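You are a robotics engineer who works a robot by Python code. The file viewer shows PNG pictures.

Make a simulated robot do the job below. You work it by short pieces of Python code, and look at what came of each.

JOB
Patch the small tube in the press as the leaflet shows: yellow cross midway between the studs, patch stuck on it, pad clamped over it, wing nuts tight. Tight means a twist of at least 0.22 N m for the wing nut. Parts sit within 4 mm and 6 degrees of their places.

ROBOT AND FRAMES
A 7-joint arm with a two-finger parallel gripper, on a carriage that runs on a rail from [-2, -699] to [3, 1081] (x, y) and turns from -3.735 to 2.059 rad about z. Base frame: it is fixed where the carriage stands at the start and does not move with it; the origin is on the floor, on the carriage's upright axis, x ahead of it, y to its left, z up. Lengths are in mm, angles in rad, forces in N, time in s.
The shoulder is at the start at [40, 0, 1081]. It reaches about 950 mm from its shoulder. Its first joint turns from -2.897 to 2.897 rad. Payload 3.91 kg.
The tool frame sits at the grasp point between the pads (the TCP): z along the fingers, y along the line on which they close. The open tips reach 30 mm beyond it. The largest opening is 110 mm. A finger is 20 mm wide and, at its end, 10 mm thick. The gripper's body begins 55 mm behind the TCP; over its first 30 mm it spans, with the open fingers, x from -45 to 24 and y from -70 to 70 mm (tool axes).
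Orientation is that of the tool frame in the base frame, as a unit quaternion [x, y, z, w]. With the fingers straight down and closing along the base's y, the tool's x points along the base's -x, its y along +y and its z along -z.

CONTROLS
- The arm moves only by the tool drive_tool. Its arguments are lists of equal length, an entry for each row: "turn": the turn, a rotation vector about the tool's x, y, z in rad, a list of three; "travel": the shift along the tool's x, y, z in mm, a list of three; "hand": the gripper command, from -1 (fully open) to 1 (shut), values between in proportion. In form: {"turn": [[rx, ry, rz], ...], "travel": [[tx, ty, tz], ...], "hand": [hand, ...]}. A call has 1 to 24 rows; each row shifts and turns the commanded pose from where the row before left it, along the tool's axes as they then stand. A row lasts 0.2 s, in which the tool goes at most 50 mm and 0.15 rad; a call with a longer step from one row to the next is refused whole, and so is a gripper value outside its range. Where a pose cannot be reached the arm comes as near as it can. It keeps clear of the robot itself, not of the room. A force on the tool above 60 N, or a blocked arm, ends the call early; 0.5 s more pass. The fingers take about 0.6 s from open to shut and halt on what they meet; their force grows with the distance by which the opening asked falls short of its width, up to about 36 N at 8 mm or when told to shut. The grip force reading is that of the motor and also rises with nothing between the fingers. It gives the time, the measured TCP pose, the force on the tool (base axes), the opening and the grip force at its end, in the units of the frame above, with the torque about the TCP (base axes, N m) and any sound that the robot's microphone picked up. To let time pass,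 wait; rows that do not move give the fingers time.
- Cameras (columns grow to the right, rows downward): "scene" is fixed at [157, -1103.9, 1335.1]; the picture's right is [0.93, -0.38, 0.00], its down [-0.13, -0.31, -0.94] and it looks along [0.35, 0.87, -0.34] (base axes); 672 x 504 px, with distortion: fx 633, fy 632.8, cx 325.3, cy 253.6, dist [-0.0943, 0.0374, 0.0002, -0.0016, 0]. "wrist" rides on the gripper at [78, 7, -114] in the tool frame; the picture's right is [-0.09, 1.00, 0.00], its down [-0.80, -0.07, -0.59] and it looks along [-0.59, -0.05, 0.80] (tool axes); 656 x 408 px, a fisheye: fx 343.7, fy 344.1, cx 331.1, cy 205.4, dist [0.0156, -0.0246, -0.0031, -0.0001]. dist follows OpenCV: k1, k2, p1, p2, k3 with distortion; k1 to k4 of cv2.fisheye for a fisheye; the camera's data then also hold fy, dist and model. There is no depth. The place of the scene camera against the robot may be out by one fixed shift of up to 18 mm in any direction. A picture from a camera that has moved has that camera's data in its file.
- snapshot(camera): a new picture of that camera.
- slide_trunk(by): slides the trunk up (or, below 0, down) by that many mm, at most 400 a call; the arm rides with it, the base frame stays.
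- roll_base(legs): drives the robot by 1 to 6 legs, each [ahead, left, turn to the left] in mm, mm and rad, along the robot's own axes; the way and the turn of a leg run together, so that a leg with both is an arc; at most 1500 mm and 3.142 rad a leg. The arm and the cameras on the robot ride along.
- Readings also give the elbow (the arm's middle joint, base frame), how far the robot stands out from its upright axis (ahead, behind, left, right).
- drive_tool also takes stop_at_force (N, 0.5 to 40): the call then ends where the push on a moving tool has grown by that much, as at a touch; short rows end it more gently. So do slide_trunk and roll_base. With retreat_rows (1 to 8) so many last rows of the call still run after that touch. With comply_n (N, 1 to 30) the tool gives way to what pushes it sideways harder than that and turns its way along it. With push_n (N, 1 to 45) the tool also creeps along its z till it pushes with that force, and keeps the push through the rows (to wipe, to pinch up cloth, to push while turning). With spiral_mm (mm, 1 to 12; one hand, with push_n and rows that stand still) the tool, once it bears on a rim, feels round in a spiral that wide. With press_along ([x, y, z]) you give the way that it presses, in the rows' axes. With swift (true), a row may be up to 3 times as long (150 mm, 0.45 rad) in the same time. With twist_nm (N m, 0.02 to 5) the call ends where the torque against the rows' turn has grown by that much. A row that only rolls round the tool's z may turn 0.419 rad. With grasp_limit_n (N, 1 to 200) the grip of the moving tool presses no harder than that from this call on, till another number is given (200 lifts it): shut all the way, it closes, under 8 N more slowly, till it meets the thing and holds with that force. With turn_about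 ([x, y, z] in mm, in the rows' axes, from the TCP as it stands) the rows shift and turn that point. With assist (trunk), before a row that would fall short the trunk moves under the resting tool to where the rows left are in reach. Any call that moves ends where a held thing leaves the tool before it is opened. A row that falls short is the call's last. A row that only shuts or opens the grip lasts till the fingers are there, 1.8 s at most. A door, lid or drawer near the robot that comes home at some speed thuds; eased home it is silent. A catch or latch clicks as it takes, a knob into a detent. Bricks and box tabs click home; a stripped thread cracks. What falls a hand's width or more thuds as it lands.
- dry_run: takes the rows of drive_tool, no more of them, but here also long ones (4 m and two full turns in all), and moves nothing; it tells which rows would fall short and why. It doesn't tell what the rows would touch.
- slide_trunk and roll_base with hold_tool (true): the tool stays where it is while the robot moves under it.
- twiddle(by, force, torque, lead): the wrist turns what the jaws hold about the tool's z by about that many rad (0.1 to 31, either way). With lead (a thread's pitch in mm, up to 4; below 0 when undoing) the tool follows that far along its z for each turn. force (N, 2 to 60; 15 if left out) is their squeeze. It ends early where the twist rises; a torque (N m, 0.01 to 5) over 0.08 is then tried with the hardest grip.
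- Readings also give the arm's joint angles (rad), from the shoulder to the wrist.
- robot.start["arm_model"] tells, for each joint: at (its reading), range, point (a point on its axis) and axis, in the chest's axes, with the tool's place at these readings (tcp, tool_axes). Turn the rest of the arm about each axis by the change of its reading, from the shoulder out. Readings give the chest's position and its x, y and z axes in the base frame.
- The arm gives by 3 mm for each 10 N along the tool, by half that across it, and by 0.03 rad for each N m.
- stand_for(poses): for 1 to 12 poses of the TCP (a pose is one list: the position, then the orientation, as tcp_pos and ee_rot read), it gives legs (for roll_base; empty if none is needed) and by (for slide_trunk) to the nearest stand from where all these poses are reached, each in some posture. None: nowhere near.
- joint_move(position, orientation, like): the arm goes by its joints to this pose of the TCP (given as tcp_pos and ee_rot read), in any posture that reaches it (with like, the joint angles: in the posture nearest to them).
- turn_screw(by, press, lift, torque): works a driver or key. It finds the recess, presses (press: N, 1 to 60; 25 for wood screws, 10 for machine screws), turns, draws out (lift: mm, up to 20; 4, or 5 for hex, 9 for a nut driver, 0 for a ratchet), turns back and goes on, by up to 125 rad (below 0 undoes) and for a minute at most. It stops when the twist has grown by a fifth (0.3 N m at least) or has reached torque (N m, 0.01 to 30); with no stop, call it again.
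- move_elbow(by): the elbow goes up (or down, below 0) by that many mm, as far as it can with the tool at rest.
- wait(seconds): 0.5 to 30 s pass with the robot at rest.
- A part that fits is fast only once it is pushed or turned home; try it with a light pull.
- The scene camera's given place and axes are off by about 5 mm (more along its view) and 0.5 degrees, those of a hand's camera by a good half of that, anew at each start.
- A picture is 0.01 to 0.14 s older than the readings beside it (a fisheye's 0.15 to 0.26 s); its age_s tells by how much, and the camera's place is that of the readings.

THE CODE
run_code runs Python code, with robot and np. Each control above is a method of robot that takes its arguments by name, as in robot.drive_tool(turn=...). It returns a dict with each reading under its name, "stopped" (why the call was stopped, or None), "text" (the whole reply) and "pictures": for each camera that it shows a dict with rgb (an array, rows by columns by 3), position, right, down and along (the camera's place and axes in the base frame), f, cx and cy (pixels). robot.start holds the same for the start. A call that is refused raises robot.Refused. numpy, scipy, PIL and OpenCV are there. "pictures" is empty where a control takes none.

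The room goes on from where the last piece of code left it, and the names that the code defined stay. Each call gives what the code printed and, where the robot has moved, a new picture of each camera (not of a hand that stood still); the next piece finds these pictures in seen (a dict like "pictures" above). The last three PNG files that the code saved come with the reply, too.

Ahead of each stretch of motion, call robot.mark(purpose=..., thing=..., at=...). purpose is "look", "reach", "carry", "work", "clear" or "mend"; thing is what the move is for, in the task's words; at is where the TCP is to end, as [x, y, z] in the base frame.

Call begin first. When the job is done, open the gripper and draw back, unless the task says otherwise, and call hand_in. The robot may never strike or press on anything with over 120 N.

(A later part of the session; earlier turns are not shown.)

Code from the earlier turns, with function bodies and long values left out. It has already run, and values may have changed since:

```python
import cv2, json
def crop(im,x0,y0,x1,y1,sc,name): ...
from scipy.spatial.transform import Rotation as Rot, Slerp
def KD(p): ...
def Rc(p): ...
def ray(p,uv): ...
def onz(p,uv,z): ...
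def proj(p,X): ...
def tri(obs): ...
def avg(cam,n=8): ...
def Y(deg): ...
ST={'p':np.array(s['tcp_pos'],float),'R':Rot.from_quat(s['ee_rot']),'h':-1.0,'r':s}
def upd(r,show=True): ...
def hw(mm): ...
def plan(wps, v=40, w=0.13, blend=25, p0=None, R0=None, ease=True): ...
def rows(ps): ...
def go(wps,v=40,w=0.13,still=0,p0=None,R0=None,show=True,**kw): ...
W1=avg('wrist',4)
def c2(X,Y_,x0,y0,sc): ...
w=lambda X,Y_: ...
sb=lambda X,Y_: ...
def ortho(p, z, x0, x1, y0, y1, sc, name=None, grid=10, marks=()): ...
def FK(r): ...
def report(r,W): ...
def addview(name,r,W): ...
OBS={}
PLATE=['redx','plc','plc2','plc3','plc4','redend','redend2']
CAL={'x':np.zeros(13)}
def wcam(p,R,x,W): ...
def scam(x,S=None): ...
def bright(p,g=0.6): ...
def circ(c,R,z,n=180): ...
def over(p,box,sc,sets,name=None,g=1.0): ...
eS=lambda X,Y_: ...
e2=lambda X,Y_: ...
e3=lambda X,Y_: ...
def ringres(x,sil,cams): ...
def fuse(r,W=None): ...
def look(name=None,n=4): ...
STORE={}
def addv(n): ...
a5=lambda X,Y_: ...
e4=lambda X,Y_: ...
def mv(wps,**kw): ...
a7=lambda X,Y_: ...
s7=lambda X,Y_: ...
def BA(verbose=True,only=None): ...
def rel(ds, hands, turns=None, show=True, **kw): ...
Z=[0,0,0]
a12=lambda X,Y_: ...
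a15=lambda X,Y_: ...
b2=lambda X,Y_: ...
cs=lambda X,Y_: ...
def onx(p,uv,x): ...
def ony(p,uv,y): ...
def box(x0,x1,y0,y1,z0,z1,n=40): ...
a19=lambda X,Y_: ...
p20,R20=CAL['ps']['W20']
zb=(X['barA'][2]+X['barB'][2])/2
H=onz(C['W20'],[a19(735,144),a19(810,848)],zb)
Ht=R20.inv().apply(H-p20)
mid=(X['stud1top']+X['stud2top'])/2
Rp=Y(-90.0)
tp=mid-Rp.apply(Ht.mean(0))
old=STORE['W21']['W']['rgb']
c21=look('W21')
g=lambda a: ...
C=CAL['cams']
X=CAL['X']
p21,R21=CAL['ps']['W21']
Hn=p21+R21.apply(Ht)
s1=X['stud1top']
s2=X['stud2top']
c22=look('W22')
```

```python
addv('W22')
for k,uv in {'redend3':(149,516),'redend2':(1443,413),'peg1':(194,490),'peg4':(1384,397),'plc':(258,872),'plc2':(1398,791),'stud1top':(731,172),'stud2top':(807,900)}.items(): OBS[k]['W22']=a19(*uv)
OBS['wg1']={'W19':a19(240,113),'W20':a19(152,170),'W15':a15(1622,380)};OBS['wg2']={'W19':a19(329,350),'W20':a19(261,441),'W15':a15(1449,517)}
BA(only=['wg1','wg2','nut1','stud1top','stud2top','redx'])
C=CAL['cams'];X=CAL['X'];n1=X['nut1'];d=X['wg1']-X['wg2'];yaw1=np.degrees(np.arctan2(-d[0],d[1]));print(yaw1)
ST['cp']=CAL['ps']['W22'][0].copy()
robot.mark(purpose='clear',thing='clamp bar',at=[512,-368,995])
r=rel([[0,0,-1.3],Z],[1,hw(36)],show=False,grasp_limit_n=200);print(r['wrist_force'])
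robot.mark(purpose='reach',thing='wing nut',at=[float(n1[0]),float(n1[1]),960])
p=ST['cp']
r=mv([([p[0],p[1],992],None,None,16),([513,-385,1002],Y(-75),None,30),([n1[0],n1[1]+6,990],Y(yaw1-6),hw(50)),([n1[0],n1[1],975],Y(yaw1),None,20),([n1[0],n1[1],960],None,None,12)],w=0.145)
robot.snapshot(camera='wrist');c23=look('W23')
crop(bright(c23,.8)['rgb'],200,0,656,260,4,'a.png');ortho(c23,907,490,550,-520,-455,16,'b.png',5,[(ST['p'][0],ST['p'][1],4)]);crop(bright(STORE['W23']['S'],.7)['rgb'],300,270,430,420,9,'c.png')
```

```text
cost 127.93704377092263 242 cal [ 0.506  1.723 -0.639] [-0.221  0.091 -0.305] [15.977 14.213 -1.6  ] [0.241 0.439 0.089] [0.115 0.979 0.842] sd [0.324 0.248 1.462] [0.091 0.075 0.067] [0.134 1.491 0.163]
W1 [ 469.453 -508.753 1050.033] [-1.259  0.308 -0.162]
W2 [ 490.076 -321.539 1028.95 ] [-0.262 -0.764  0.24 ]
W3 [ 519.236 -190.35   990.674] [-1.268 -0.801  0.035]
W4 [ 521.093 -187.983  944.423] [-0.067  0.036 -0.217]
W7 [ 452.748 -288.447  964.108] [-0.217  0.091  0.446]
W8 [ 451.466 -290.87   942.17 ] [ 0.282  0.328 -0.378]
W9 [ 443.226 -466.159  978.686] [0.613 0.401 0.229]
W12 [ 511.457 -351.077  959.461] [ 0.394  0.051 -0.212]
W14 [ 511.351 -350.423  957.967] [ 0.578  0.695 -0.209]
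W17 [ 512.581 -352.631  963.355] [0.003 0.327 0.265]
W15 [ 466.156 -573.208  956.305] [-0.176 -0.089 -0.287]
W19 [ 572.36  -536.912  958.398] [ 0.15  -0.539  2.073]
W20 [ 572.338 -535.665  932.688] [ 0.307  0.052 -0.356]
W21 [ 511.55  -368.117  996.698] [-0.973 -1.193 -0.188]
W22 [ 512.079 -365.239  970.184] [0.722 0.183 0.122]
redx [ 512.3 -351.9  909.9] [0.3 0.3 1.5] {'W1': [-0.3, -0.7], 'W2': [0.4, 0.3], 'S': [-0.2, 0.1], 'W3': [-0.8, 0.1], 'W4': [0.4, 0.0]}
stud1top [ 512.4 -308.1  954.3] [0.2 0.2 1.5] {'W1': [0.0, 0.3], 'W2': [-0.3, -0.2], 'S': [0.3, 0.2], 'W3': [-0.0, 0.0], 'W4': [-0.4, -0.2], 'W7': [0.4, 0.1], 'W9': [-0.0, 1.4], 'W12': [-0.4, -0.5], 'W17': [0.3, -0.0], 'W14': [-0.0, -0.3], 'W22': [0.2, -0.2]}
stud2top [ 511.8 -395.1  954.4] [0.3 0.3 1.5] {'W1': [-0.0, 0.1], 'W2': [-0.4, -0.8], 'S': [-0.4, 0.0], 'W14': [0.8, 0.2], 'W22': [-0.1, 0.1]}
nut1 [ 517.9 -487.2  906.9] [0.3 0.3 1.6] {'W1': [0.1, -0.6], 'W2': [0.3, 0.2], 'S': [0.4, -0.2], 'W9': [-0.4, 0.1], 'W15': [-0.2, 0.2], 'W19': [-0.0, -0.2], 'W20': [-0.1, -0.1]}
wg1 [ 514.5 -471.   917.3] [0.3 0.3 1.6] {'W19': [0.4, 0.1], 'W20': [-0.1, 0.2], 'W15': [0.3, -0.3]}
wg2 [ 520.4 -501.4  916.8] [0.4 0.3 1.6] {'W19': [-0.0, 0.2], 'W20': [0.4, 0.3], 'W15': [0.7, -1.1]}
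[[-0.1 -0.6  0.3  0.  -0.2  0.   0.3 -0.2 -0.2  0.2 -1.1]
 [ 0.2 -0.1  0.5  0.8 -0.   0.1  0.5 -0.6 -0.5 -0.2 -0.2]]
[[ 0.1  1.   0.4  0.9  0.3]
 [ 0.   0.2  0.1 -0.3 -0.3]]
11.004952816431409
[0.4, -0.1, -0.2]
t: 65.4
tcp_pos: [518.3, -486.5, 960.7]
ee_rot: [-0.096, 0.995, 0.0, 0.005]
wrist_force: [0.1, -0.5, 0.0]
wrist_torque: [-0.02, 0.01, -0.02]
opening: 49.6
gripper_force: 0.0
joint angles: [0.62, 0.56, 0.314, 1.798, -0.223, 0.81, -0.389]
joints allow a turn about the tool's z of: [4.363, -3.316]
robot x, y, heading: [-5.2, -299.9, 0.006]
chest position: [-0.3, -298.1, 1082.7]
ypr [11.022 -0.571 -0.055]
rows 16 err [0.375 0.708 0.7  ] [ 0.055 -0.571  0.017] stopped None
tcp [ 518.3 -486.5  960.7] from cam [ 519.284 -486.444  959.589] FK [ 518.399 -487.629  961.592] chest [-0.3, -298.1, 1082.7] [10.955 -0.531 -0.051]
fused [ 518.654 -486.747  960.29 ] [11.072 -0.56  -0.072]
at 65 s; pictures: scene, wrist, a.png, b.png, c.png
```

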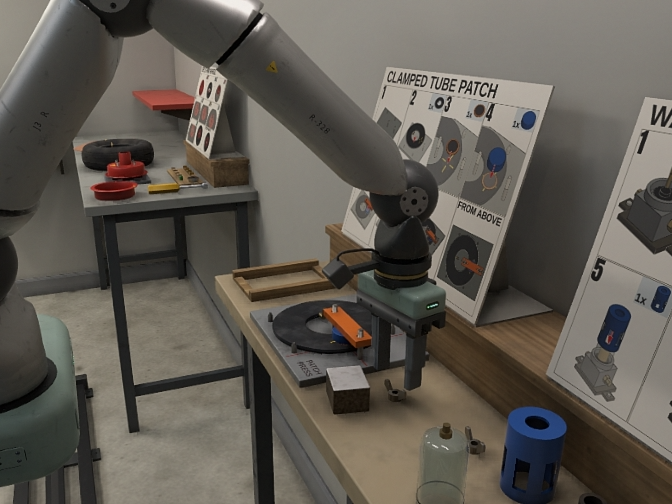

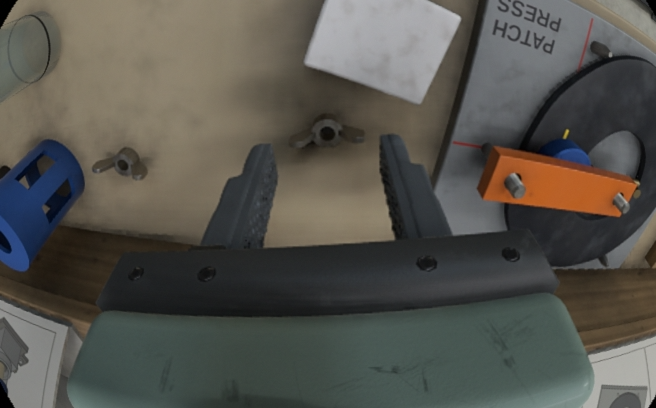

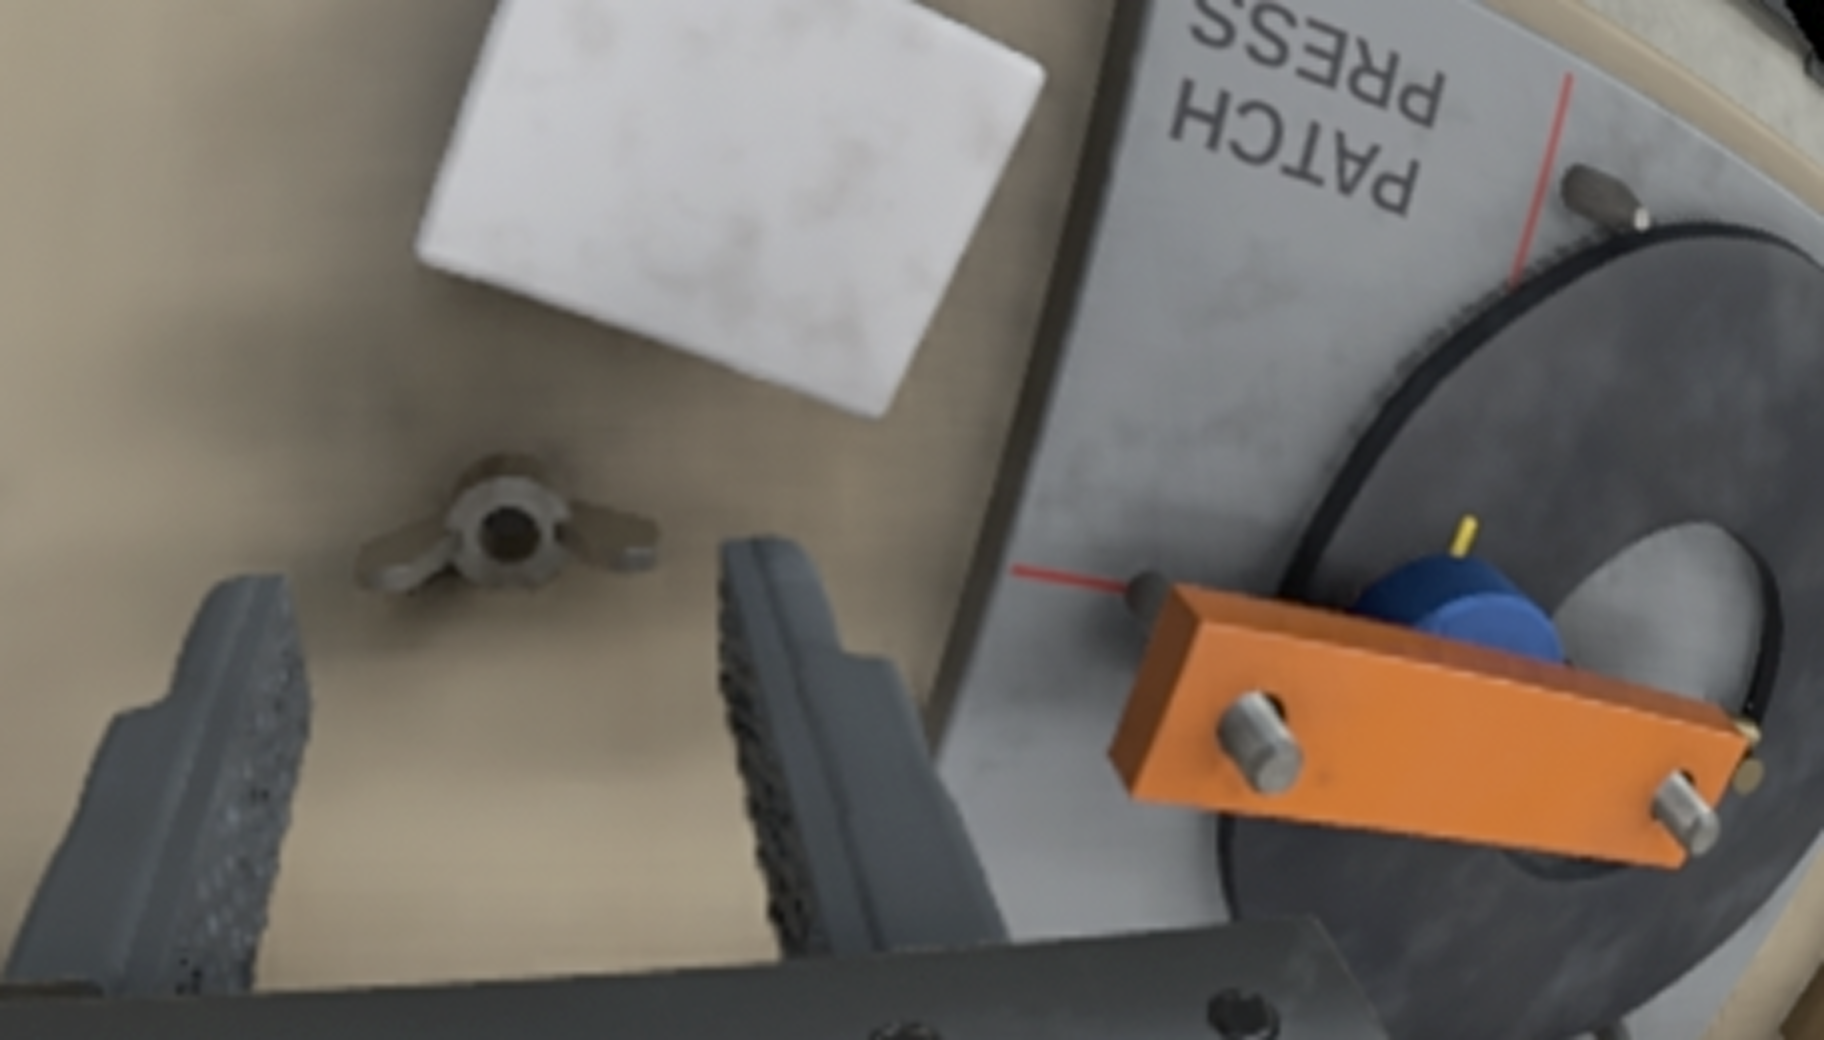

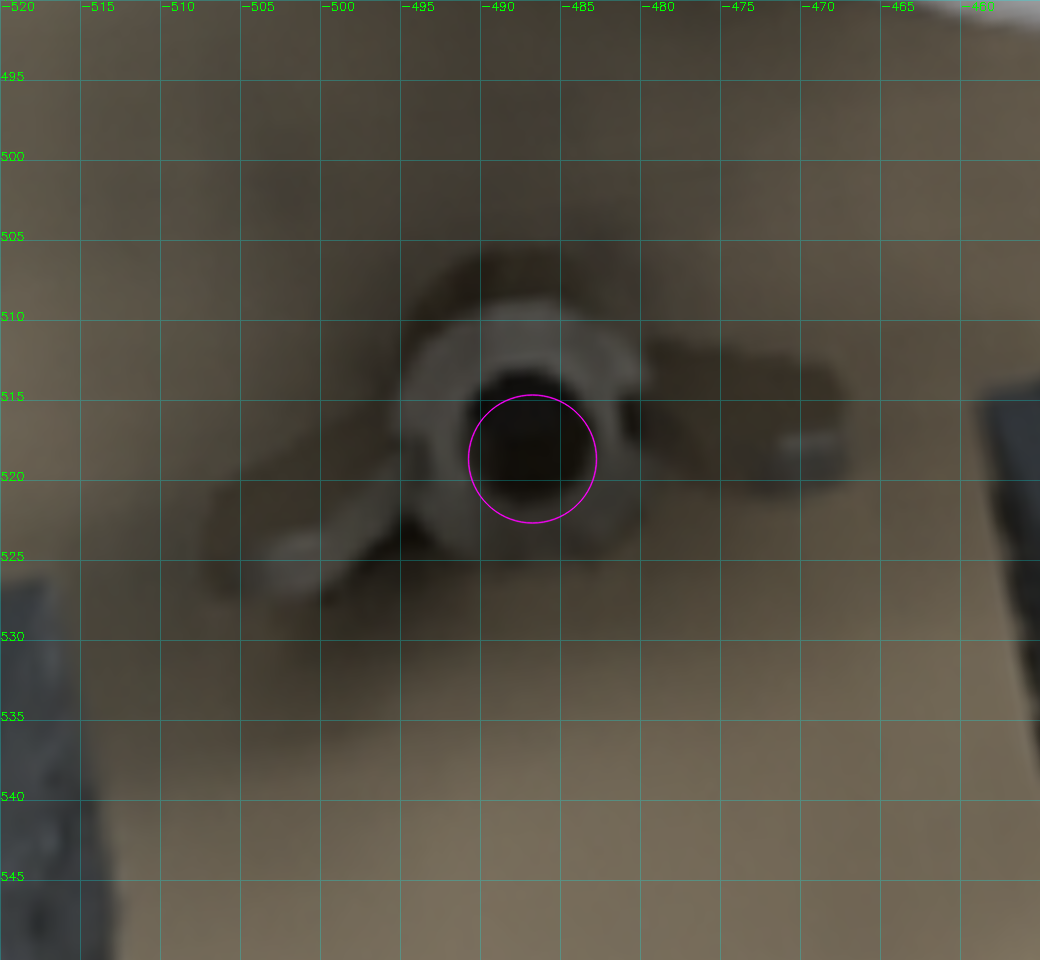

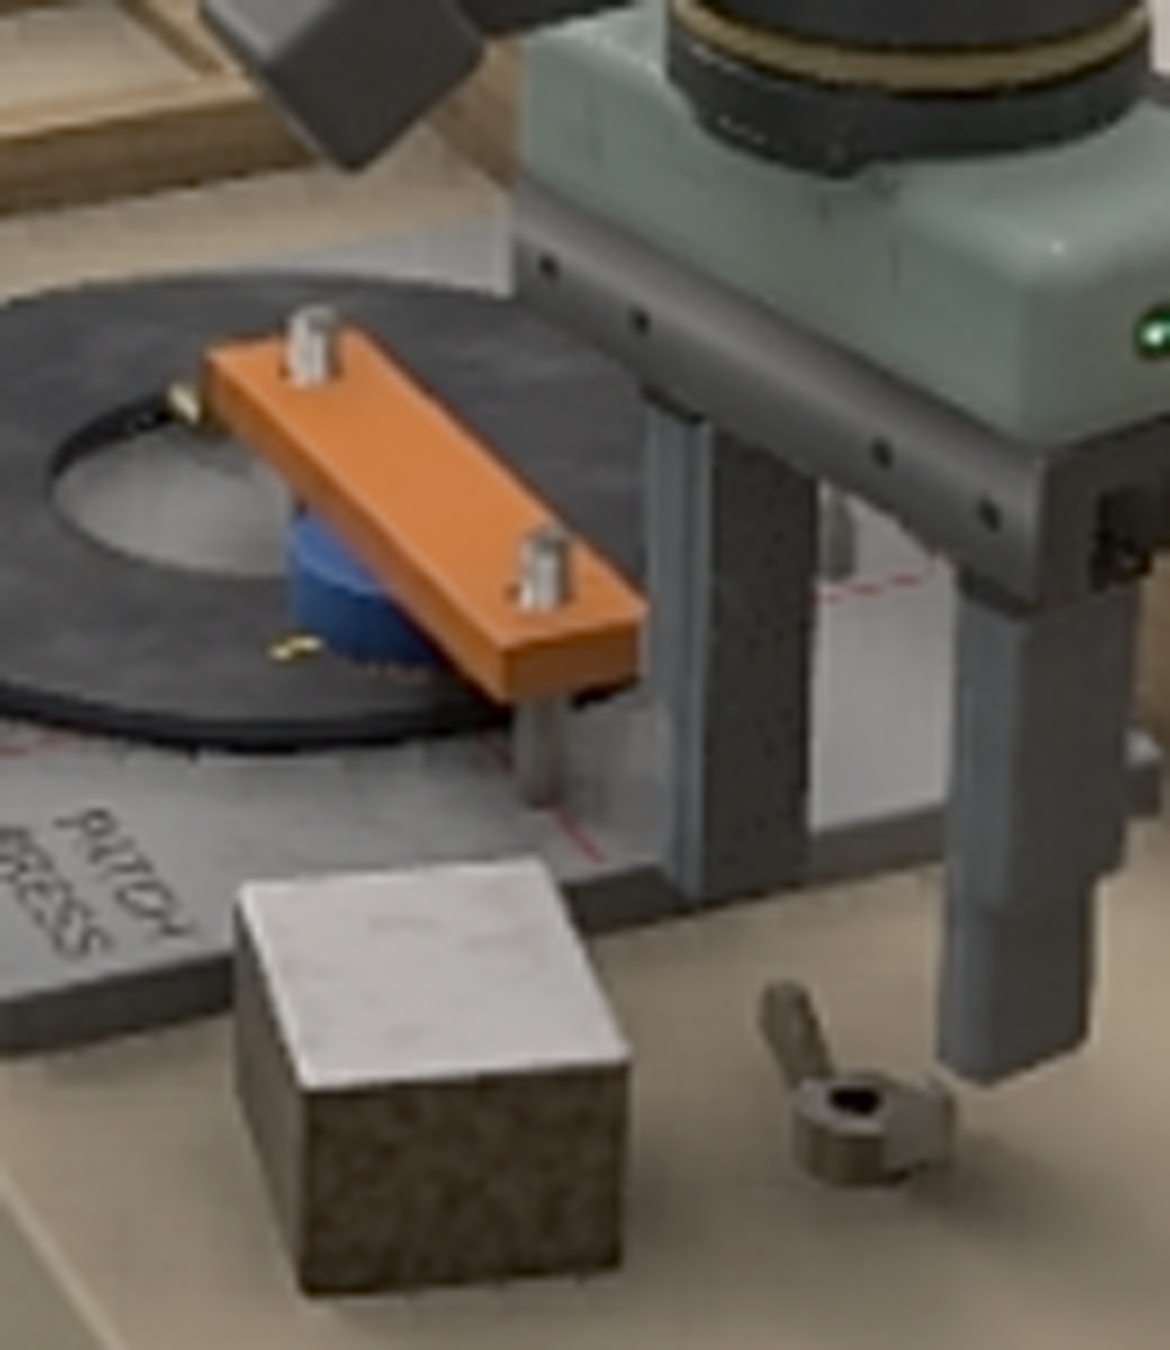

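```python
addv('W23');a23=lambda X,Y_:c2(X,Y_,200,0,4)
for k,uv in {'redend3':(1570,72),'peg1':(1642,215),'blk1':(1046,70),'blk2':(882,419),'blk3':(415,257),'nut1':(510,534),'stud1top':(1704,835),'stud2top':(1277,769)}.items(): OBS[k]['W23']=a23(*uv)
OBS['redend4']={'W23':a23(1012,569),'W14':a12(212,789),'S':sb(760,628)};PLATE.append('redend4')
BA(only=['W23'])
C=CAL['cams'];X=CAL['X'];n1=X['nut1'];ST['cp']=CAL['ps']['W23'][0].copy()
n1l=onz(C['W23'],a23(510,534),n1[2]);print(n1l)
ST['cR']=Rot.from_euler('y',-0.25,degrees=True)*ST['cR']
robot.mark(purpose='reach',thing='wing nut',at=[float(n1l[0]),float(n1l[1]),935])
r=mv([([n1l[0],n1l[1],935],Y(11.2),hw(46),9)])
robot.snapshot(camera='wrist');c24=look('W24')
crop(bright(c24,.7)['rgb'],250,100,410,220,9,'a.png');ortho(bright(c24,.7),907,490,550,-520,-455,16,'b.png',5,[tuple((ST['p']+ST['R'].apply([0,0,28]))[:2])+(4,)]);
```

```text
cost 137.28416587954783 262 cal [ 0.554  1.666 -0.648] [-0.225  0.109 -0.311] [15.763 14.124 -1.706] [0.245 0.451 0.118] [0.119 1.026 0.855] sd [0.313 0.239 1.467] [0.089 0.071 0.064] [0.133 1.495 0.161]
W1 [ 469.401 -508.789 1049.871] [-1.312  0.272 -0.324]
W2 [ 490.038 -321.577 1028.913] [-0.3   -0.801  0.203]
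W3 [ 519.229 -190.297  990.659] [-1.275 -0.747  0.02 ]
W4 [ 521.078 -187.932  944.401] [-0.082  0.087 -0.24 ]
W7 [ 452.74  -288.443  964.073] [-0.225  0.095  0.411]
W8 [ 451.461 -290.875  942.12 ] [ 0.277  0.322 -0.427]
W9 [ 443.177 -466.161  978.549] [0.564 0.399 0.092]
W12 [ 511.465 -351.078  959.439] [ 0.402  0.05  -0.234]
W14 [ 511.42  -350.437  957.934] [ 0.648  0.681 -0.242]
W17 [ 512.601 -352.63   963.347] [0.023 0.329 0.257]
W15 [ 466.019 -573.203  956.229] [-0.313 -0.085 -0.363]
W19 [ 572.311 -536.847  958.507] [ 0.101 -0.474  2.182]
W20 [ 572.275 -535.605  932.736] [ 0.245  0.112 -0.307]
W21 [ 511.554 -368.121  996.71 ] [-0.97  -1.197 -0.176]
W22 [ 512.145 -365.259  970.173] [0.788 0.163 0.11 ]
W23 [ 518.885 -486.847  960.893] [ 0.231 -0.1    0.603]
stud1top [ 512.4 -308.1  954.2] [0.2 0.2 1.5] {'W1': [0.0, 0.4], 'W2': [-0.3, -0.1], 'S': [0.3, 0.2], 'W3': [0.0, 0.0], 'W4': [-0.4, -0.2], 'W7': [0.4, 0.1], 'W9': [-0.0, 1.4], 'W12': [-0.4, -0.5], 'W17': [0.3, -0.0], 'W14': [-0.0, -0.4], 'W22': [0.1, -0.1], 'W23': [-0.0, 0.1]}
stud2top [ 512.  -395.5  953.9] [0.3 0.3 1.5] {'W1': [-0.7, 0.2], 'W2': [-0.7, -0.8], 'S': [-0.1, 0.3], 'W14': [0.6, 0.1], 'W22': [0.3, 0.1], 'W23': [1.2, -0.1]}
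blk1 [ 444.2 -439.3  932. ] [0.3 0.3 1.5] {'W1': [0.1, 0.2], 'W2': [-0.2, 0.3], 'S': [-0.0, 0.1], 'W9': [0.2, -0.2], 'W23': [-0.1, -0.2]}
blk2 [ 486.4 -448.8  932.5] [0.3 0.3 1.6] {'W1': [0.1, -0.2], 'W2': [0.0, 0.1], 'S': [-0.4, -0.2], 'W9': [-0.2, -0.3], 'W23': [-0.1, 0.4]}
nut1 [ 517.8 -487.2  906.8] [0.3 0.2 1.6] {'W1': [0.2, -0.7], 'W2': [0.4, 0.1], 'S': [0.4, -0.3], 'W9': [-0.3, -0.0], 'W15': [-0.1, 0.3], 'W19': [-0.0, -0.2], 'W20': [-0.1, -0.1], 'W23': [-0.2, 0.1]}
peg1 [ 434.5 -344.3  924.3] [0.2 0.2 1.5] {'W1': [0.5, 0.3], 'W2': [0.4, 0.1], 'S': [-0.5, 0.3], 'W4': [0.2, -0.2], 'W9': [-0.2, 0.1], 'W12': [0.9, 0.3], 'W17': [0.0, -0.3], 'W21': [-0.1, 0.7], 'W22': [-0.4, 1.0], 'W23': [-0.2, -0.1]}
redend3 [ 418.9 -351.6  909.8] [0.2 0.2 1.5] {'W4': [-0.0, 0.2], 'W2': [0.4, -0.2], 'W1': [-0.3, -0.9], 'W7': [0.1, 0.2], 'W9': [0.3, -0.1], 'W12': [-0.3, -0.1], 'W17': [-0.2, 0.1], 'W21': [1.1, -0.1], 'W22': [0.5, -0.4], 'W23': [0.2, 0.0]}
blk3 [ 474.9 -501.2  931.9] [0.3 0.2 1.5] {'W15': [-0.6, 0.6], 'W9': [0.0, -0.5], 'W1': [0.0, -0.1], 'S': [0.3, -0.4], 'W19': [-0.7, 0.1], 'W20': [-0.0, -0.8], 'W23': [-0.1, 0.4]}
redend4 [ 511.9 -418.   909.8] [0.3 0.3 1.5] {'W23': [0.1, -0.4], 'W14': [0.3, 0.3], 'S': [-0.0, 0.3]}
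[[-0.1 -0.6  0.3  0.  -0.1  0.   0.4 -0.1 -0.1  0.2 -1.1]
 [ 0.2 -0.1  0.4  0.8  0.   0.1  0.5 -0.6 -0.5 -0.2 -0.3]]
[[ 0.1  1.   0.4  0.8  0.3]
 [ 0.   0.2  0.1 -0.3 -0.3]]
[ 517.72  -487.023  906.806]
t: 66.6
tcp_pos: [516.1, -487.1, 935.2]
ee_rot: [-0.096, 0.995, 0.002, 0.0]
wrist_force: [-0.4, 0.0, 0.1]
wrist_torque: [0.01, 0.0, -0.02]
opening: 46.5
gripper_force: 0.1
joint angles: [0.609, 0.604, 0.298, 1.808, -0.237, 0.766, -0.38]
joints allow a turn about the tool's z of: [4.363, -3.316]
robot x, y, heading: [-5.2, -299.9, 0.006]
chest position: [-0.3, -298.2, 1082.7]
ypr [11.022 -0.022  0.228]
rows 4 err [-1.62  -0.077  0.2  ] [ 0.228  0.022 -0.178] stopped None
tcp [ 516.1 -487.1  935.2] from cam [ 517.413 -488.2    934.502] FK [ 517.026 -488.212  935.794] chest [-0.3, -298.2, 1082.7] [10.952 -0.063  0.239]
fused [ 516.852 -487.733  934.836] [11.037 -0.031  0.223]
at 67 s; pictures: scene, wrist, a.png, b.png
```

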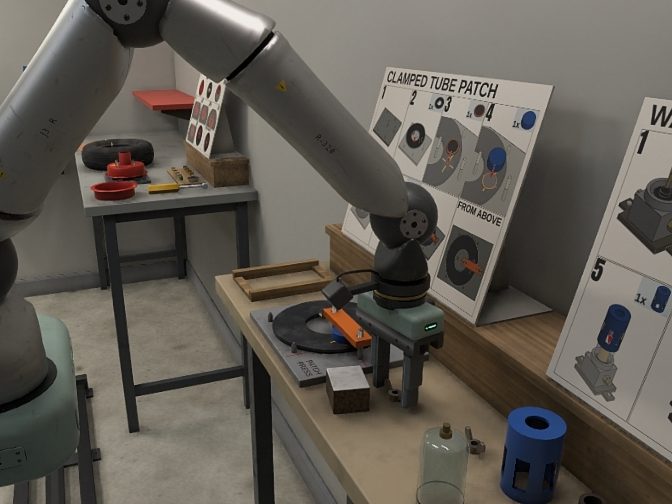

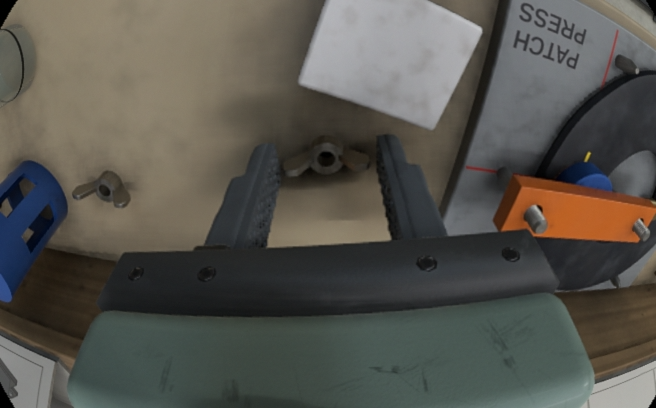

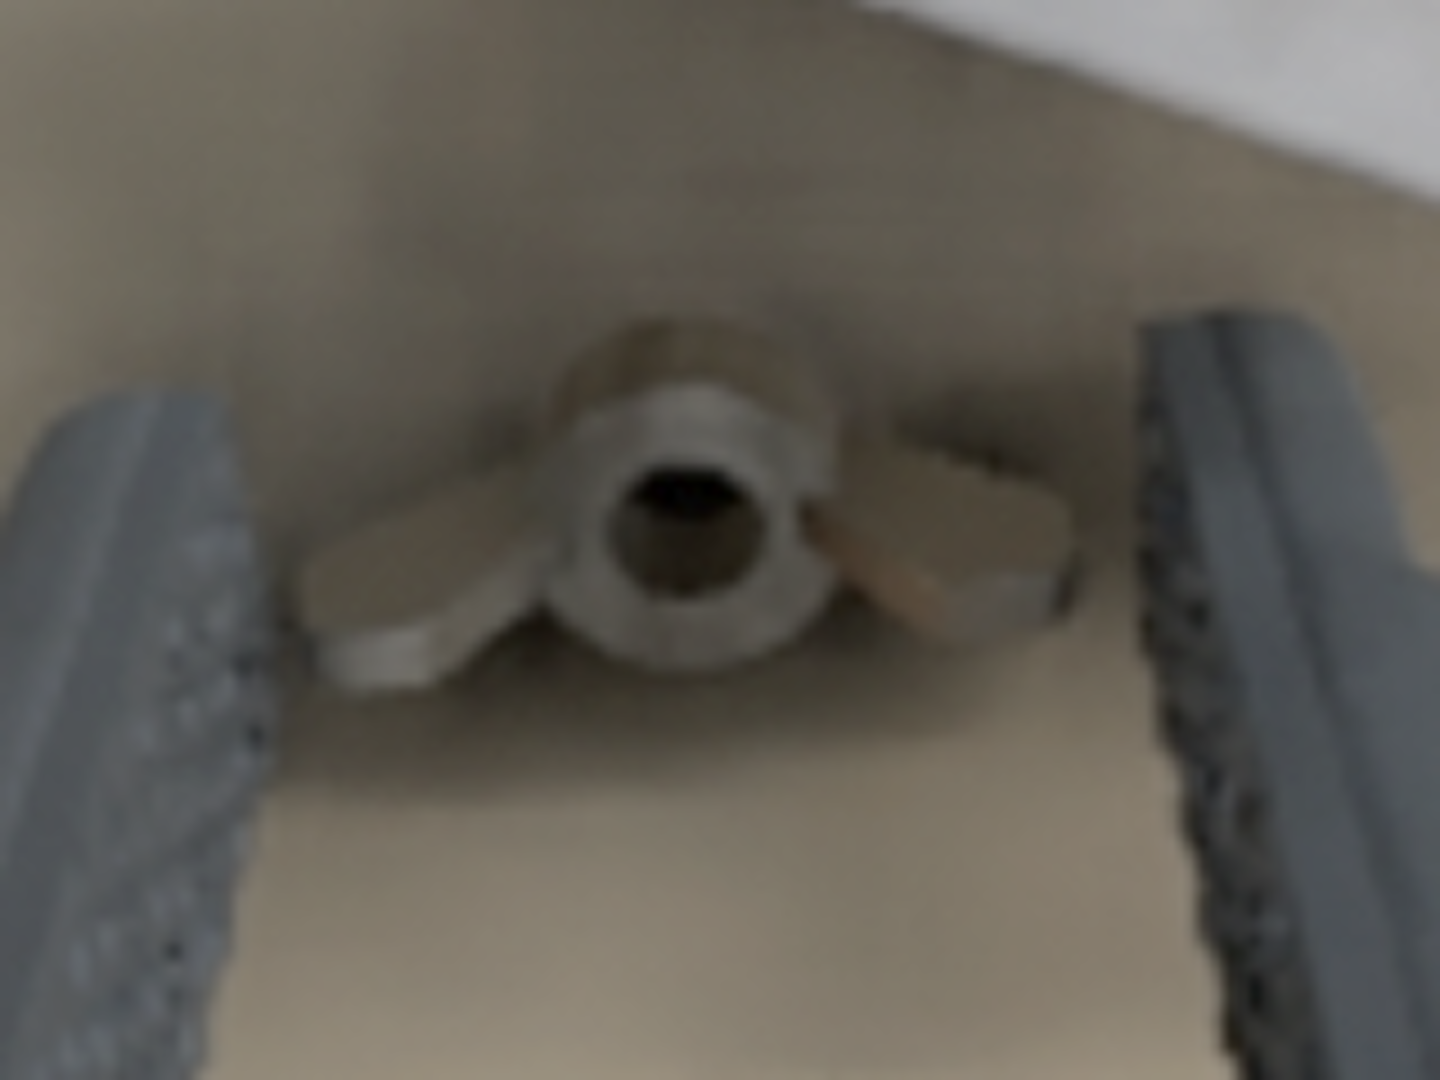

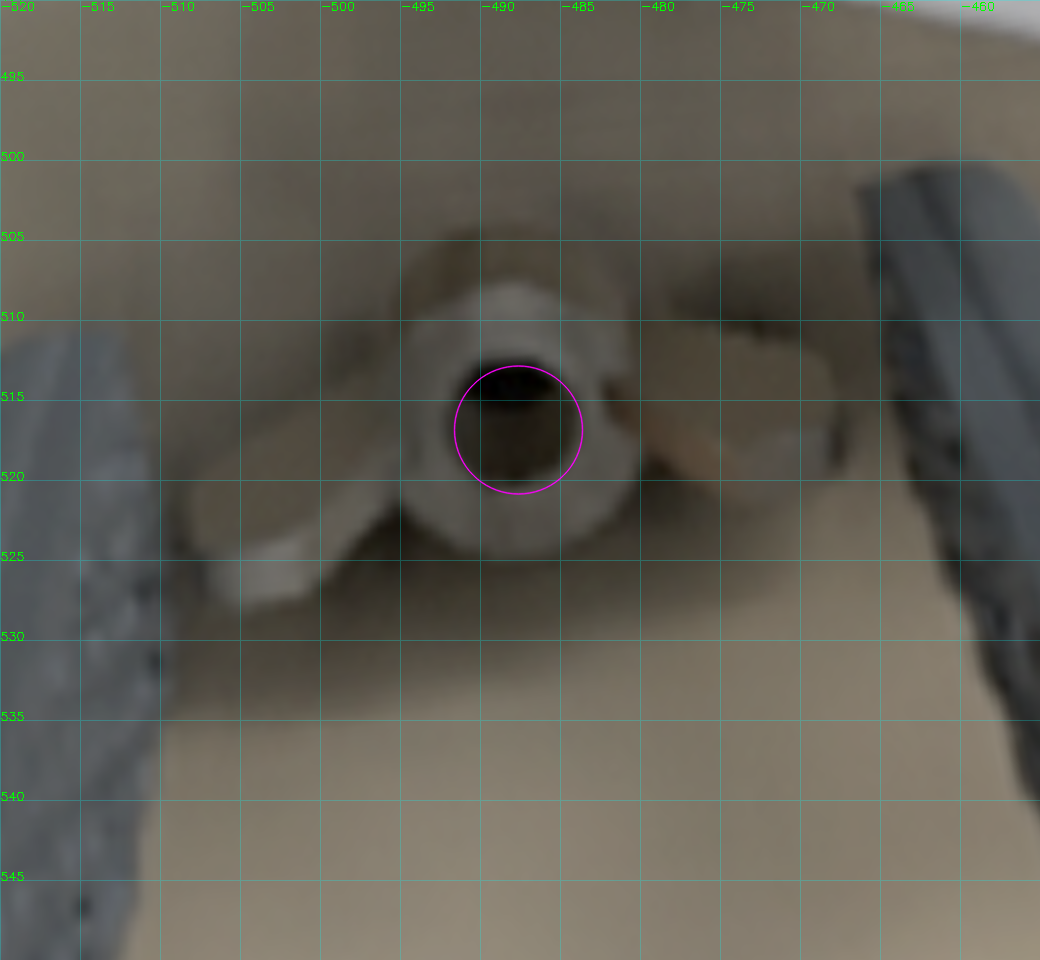

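```python
r=rel([Z,Z],[1,1],grasp_limit_n=25,show=False);print(r['opening'],r['gripper_force'],r['wrist_force'])
c25=look('W25')
ST['cp']=np.array([517.6,-487.2,935.])
s1=X['stud1top']
if 35<r['opening']<41:
    robot.mark(purpose='carry',thing='wing nut',at=[512.4,-308.1,1002])
    r=mv([([517.6,-487,958],None,None,15),([517,-465,1000],Y(40),None,25),([513,-330,1012],Y(132)),([512.4,-308.1,1009],Y(150),None,20),([512.4,-308.1,1002],None,None,8)],w=0.147)
robot.snapshot(camera='wrist');c26=look('W26')
crop(bright(c25,.7)['rgb'],250,100,410,220,7,'a.png');crop(bright(c26,.8)['rgb'],130,0,560,260,4,'b.png');crop(bright(STORE['W26']['S'],.7)['rgb'],295,265,385,365,12,'c.png')
```

```text
39.1 23.1 [-0.7, -0.5, -0.5]
tcp [ 515.9 -487.4  935. ] from cam [ 516.382 -486.47   933.088] FK [ 516.798 -488.871  935.465] chest [-0.3, -298.1, 1082.7] [10.906  0.141 -0.096]
fused [ 516.425 -487.588  934.222] [10.976  0.149 -0.01 ]
t: 71.7
tcp_pos: [512.3, -307.6, 1002.4]
ee_rot: [0.966, -0.26, -0.001, 0.0]
wrist_force: [-0.5, -0.6, 0.0]
wrist_torque: [-0.01, 0.01, -0.02]
opening: 39.1
gripper_force: 23.9
joint angles: [0.742, 0.564, 0.925, 1.909, -0.55, 0.948, -2.168]
joints allow a turn about the tool's z of: [6.283, -1.222]
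robot x, y, heading: [-5.2, -299.9, 0.006]
chest position: [-0.2, -298.2, 1083.1]
ypr [149.872  -0.111   0.03 ]
rows 20 err [-0.1  0.5  0.4] [ 0.03   0.111 -0.128] stopped None
tcp [ 512.3 -307.6 1002.4] from cam [ 512.383 -306.476 1002.647] FK [ 512.759 -309.186 1003.02 ] chest [-0.2, -298.2, 1083.1] [149.704  -0.166  -0.068]
fused [ 512.481 -307.577 1002.386] [149.821  -0.171  -0.036]
at 72 s; pictures: scene, wrist, a.png, b.png, c.png
```

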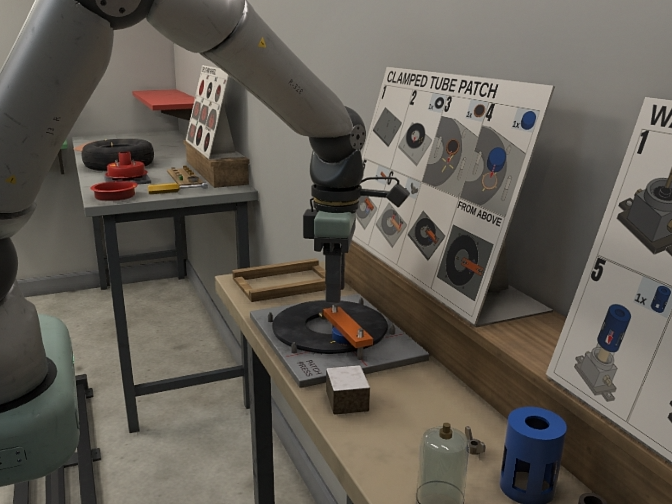

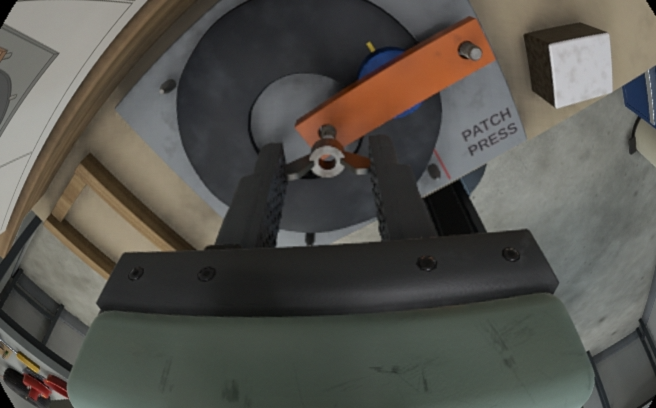

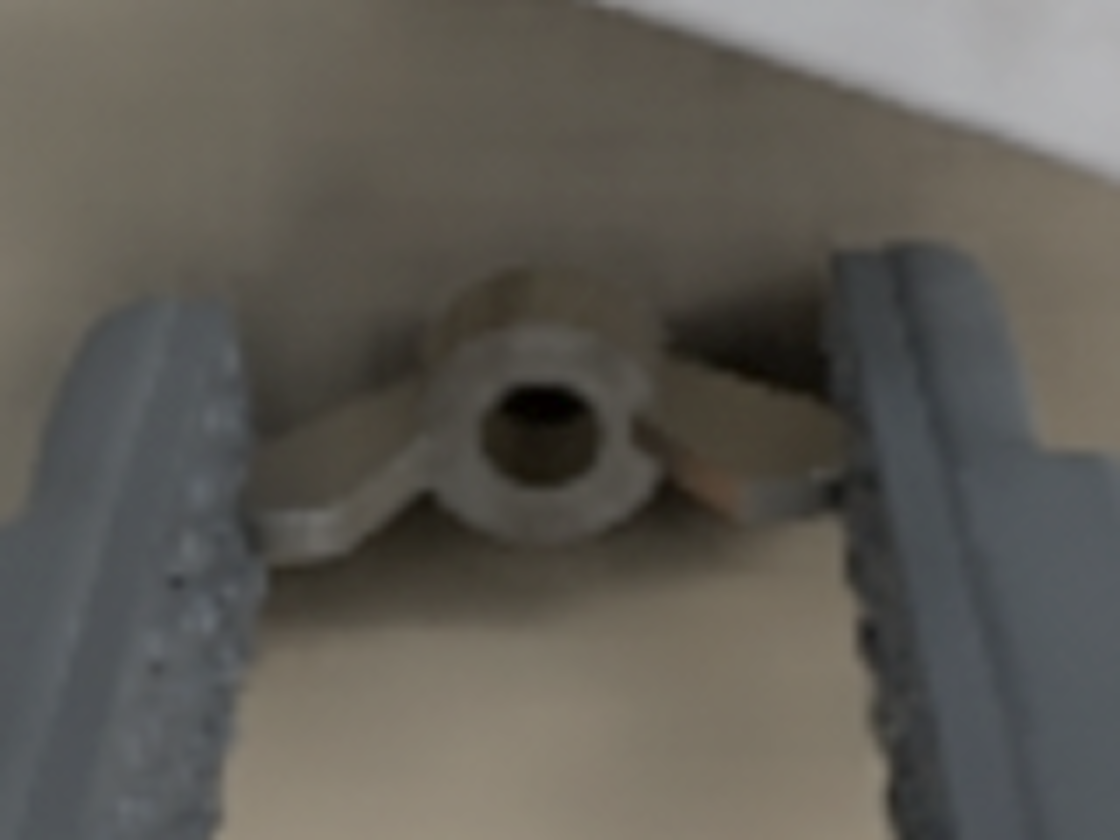

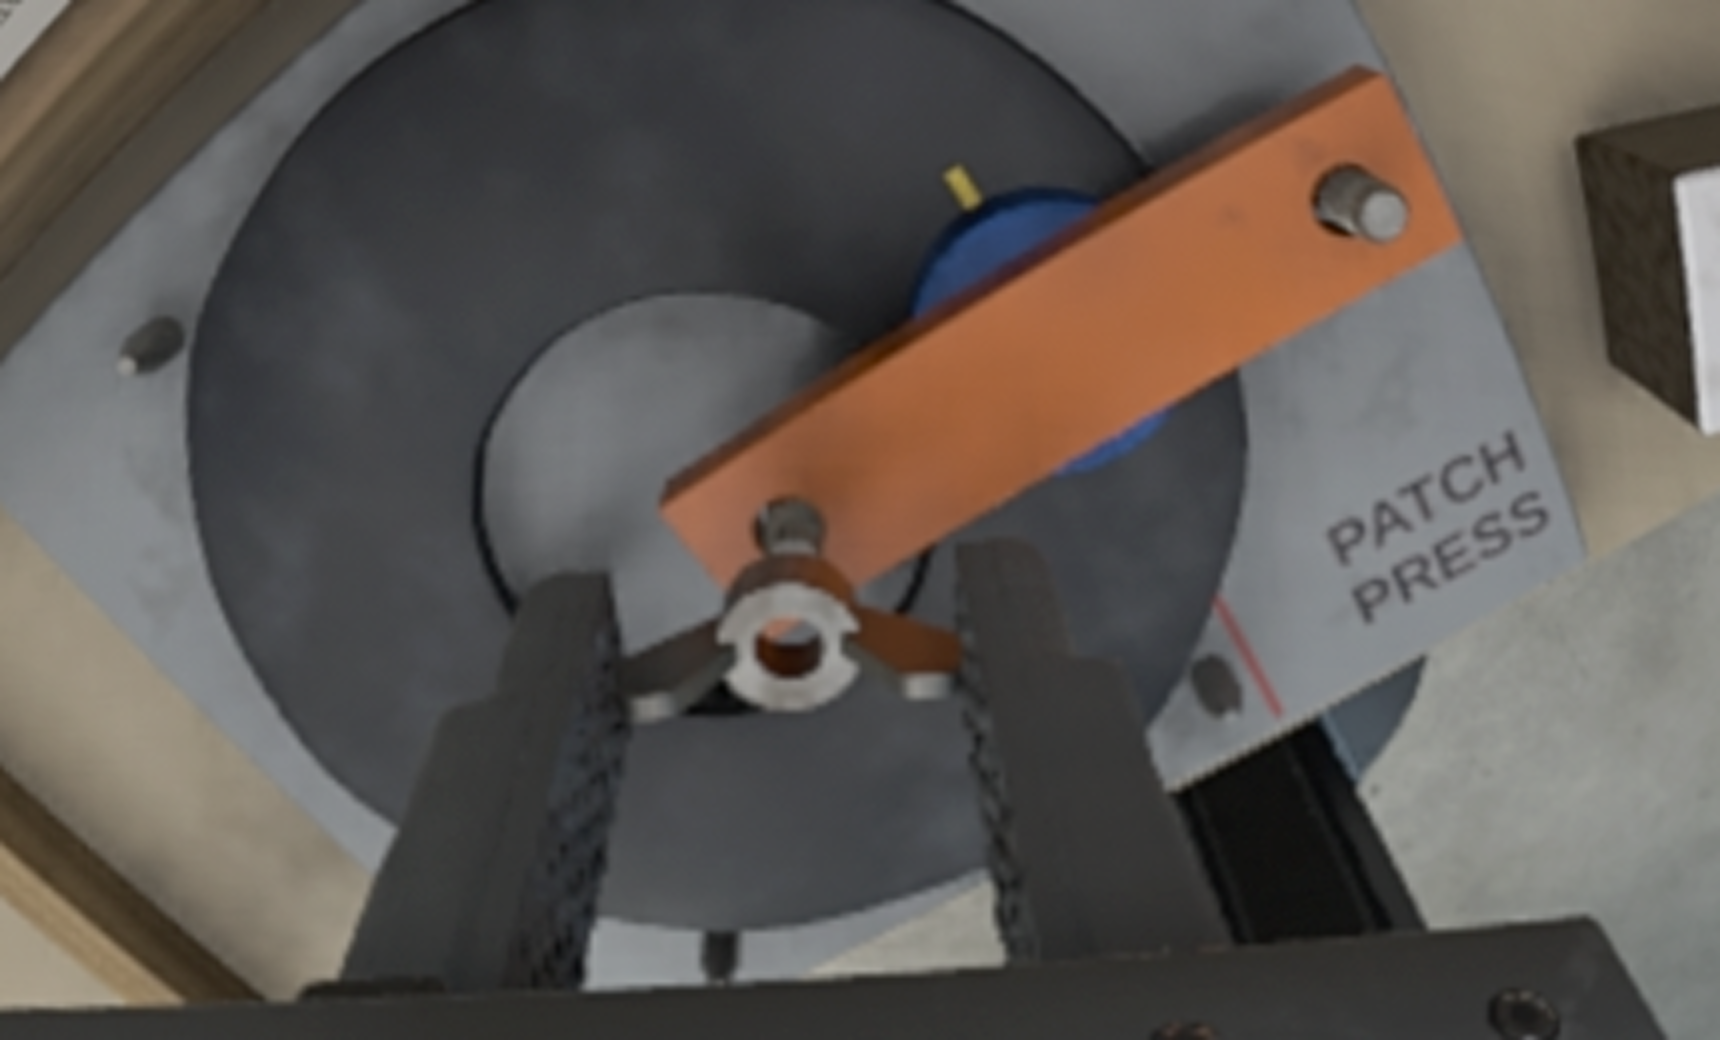

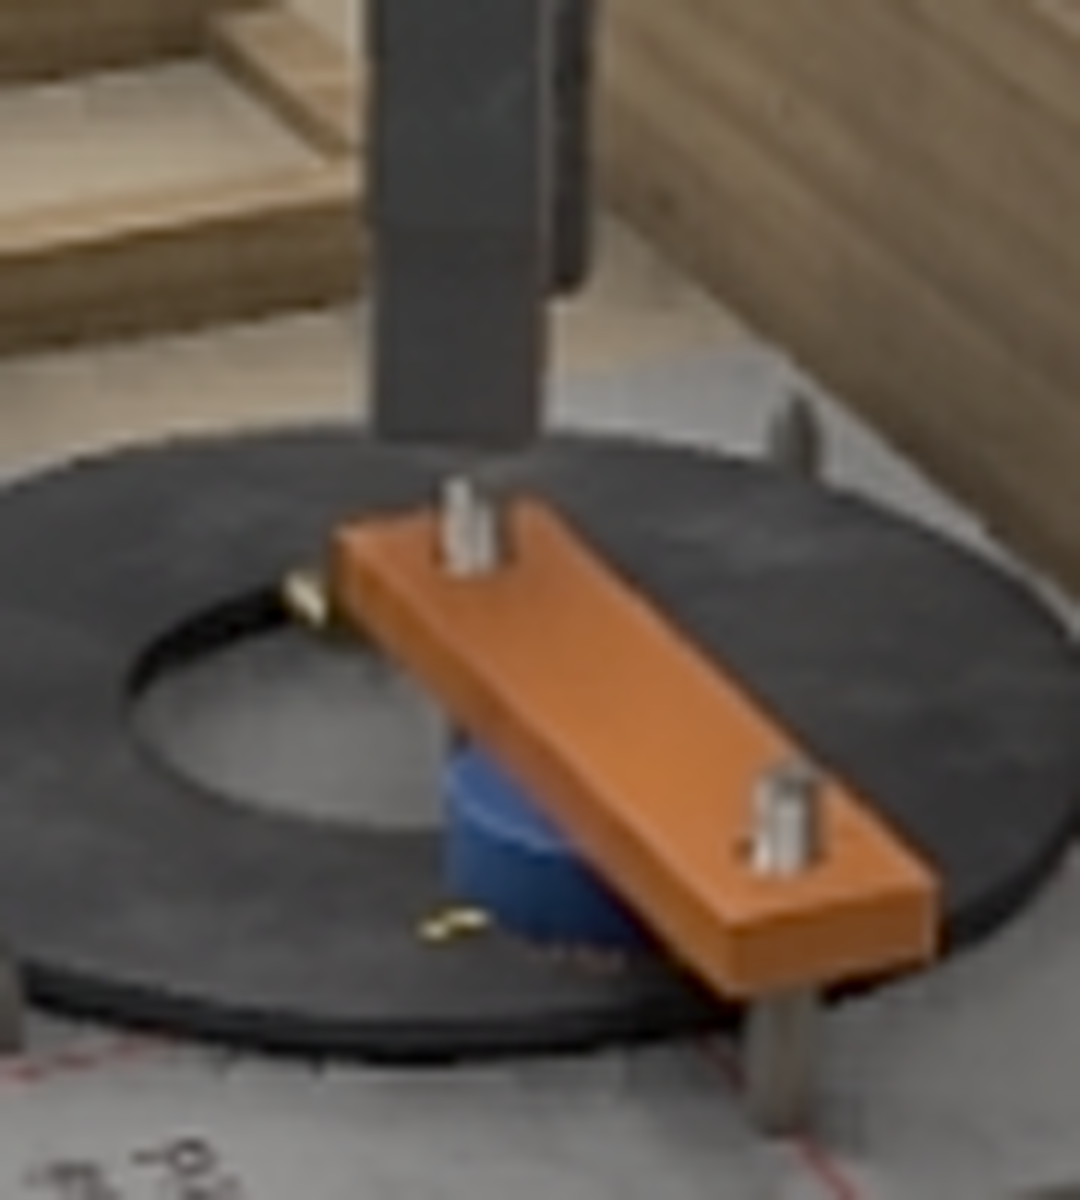

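```python
addv('W26')
for k,uv in {'redend3':(1281,717),'peg1':(1230,713),'peg3':(126,367),'plc':(1588,564),'blk2':(1674,176),'stud2top':(1384,216)}.items(): OBS[k]['W26']=a19(*uv)
s26=lambda X,Y_:c2(X,Y_,295,265,12)
OBS['bc1']={'W26':a19(1465,243),'W23':a23(1201,622),'S':s26(729,924)};OBS['bc2']={'W26':a19(1385,72),'W23':a23(1133,798),'S':s26(940,876)};OBS['bc3']={'W26':a19(659,511),'W23':a23(1679,869),'S':s26(533,494)}
BA(only=['W26','stud1top'])
C=CAL['cams'];X=CAL['X'];p26,R26=CAL['ps']['W26'];s1=X['stud1top']
def intool(uv,z):
    tc=wcam(np.zeros(3),Rot.identity(),CAL['x'],W1);return onz(tc,uv,z)
nt=intool(a19(789,647),27.7);print('nut in tool',nt,intool(c2(540,435,250,100,7),27.7));nw=p26+R26.apply(nt);print(nw,s1)
over(C['W26'],(295,110,360,190),16,[circ(s1,4,s1[2]-1.5,60),circ(s1,4,944,60),circ(nw,4,nw[2],60),circ(nw,8.3,nw[2],60),circ(nw,8.3,nw[2]-9,60)],'a.png',.7);
```

```text
cost 149.32244292117997 283 cal [ 0.635  1.552 -0.621] [-0.261  0.142 -0.291] [15.917 13.867 -2.538] [0.296 0.434 0.102] [0.121 0.965 0.839] sd [0.283 0.231 1.458] [0.081 0.068 0.062] [0.132 1.483 0.152]
W1 [ 469.345 -508.831 1049.78 ] [-1.368  0.229 -0.415]
W2 [ 490.002 -321.606 1028.831] [-0.336 -0.831  0.121]
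W3 [ 519.184 -190.382  990.659] [-1.32  -0.833  0.02 ]
W4 [ 521.079 -187.97   944.439] [-0.081  0.05  -0.201]
W7 [ 452.746 -288.455  964.034] [-0.219  0.082  0.371]
W8 [ 451.484 -290.917  942.053] [ 0.3    0.281 -0.494]
W9 [ 443.151 -466.125  978.435] [ 0.538  0.434 -0.022]
W12 [ 511.462 -351.076  959.429] [ 0.399  0.052 -0.244]
W14 [ 511.366 -350.444  958.047] [ 0.594  0.674 -0.129]
W17 [ 512.604 -352.627  963.306] [0.026 0.331 0.216]
W15 [ 465.98  -573.205  956.179] [-0.352 -0.087 -0.413]
W19 [ 572.33  -536.829  958.43 ] [ 0.12  -0.457  2.105]
W20 [ 572.321 -535.598  932.697] [ 0.291  0.119 -0.347]
W21 [ 511.567 -368.107  996.642] [-0.956 -1.183 -0.244]
W22 [ 512.145 -365.279  970.182] [0.788 0.143 0.119]
W23 [ 518.872 -486.843  960.797] [ 0.218 -0.096  0.507]
W26 [ 512.507 -307.451 1002.847] [0.026 0.126 0.46 ]
plc [ 415.1 -418.4  909.5] [0.3 0.3 1.5] {'W1': [-0.4, 0.2], 'W2': [-0.6, 0.2], 'S': [-0.1, -0.7], 'W9': [0.4, 0.2], 'W21': [-0.8, -0.2], 'W22': [-0.3, -0.5], 'W26': [0.4, -0.3]}
stud1top [ 512.4 -308.1  954.3] [0.2 0.2 1.5] {'W1': [0.0, 0.4], 'W2': [-0.3, -0.1], 'S': [0.3, 0.2], 'W3': [0.0, 0.0], 'W4': [-0.4, -0.2], 'W7': [0.3, 0.1], 'W9': [-0.0, 1.4], 'W12': [-0.4, -0.5], 'W17': [0.3, -0.0], 'W14': [-0.0, -0.5], 'W22': [0.1, -0.1], 'W23': [-0.0, 0.1]}
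stud2top [ 512.  -395.7  954. ] [0.2 0.3 1.5] {'W1': [-1.0, 0.2], 'W2': [-1.0, -0.7], 'S': [-0.1, 0.4], 'W14': [0.4, 0.2], 'W22': [0.2, 0.4], 'W23': [1.0, -0.2], 'W26': [-0.7, 0.1]}
blk2 [ 486.7 -448.7  932. ] [0.3 0.2 1.5] {'W1': [0.1, -0.1], 'W2': [0.4, 0.2], 'S': [-0.2, 0.0], 'W9': [-0.2, -0.4], 'W23': [-0.4, 0.7], 'W26': [0.2, 0.6]}
peg1 [ 434.6 -344.3  924.2] [0.2 0.2 1.5] {'W1': [0.4, 0.3], 'W2': [0.4, 0.2], 'S': [-0.5, 0.4], 'W4': [0.3, -0.2], 'W9': [-0.4, 0.1], 'W12': [1.0, 0.3], 'W17': [0.1, -0.3], 'W21': [-0.1, 0.6], 'W22': [-0.2, 0.8], 'W23': [-0.4, -0.0], 'W26': [0.4, 1.3]}
redend3 [ 418.9 -351.6  909.8] [0.2 0.2 1.5] {'W4': [-0.1, 0.2], 'W2': [0.4, -0.2], 'W1': [-0.3, -0.9], 'W7': [0.1, 0.2], 'W9': [0.3, -0.1], 'W12': [-0.4, -0.1], 'W17': [-0.3, 0.1], 'W21': [1.0, -0.0], 'W22': [0.5, -0.4], 'W23': [0.3, 0.0], 'W26': [-0.2, -0.1]}
peg3 [ 590.9 -235.5  923.4] [0.4 0.3 1.5] {'W8': [-0.5, -0.0], 'W2': [1.7, 0.9], 'W3': [-0.7, -0.3], 'W1': [0.5, 0.3], 'S': [0.0, 0.9], 'W26': [-0.2, -0.2]}
bc1 [ 499.4 -407.9  944.1] [0.3 0.3 1.5] {'W26': [0.1, -0.9], 'W23': [0.4, -0.4], 'S': [0.1, -0.3]}
bc2 [ 525.1 -407.7  944.2] [0.3 0.3 1.5] {'W26': [-0.0, 0.1], 'W23': [-0.1, 0.2], 'S': [-0.3, 0.1]}
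bc3 [ 525.4 -294.6  944.6] [0.3 0.4 1.5] {'W26': [0.0, -0.0], 'W23': [0.1, -0.0], 'S': [0.2, 0.0]}
[[-0.1 -0.6  0.4  0.1 -0.1  0.1  0.4 -0.1 -0.1  0.2 -1. ]
 [ 0.2 -0.1  0.5  0.8 -0.   0.1  0.5 -0.6 -0.5 -0.2 -0.2]]
[[ 0.1  1.   0.4  0.9  0.3]
 [ 0.   0.2  0.1 -0.3 -0.4]]
nut in tool [-0.894  0.057 27.7  ] [-1.072 -0.036 27.7  ]
[ 511.635 -306.999  975.15 ] [ 512.38  -308.095  954.277]
at 72 s; pictures: a.png
```

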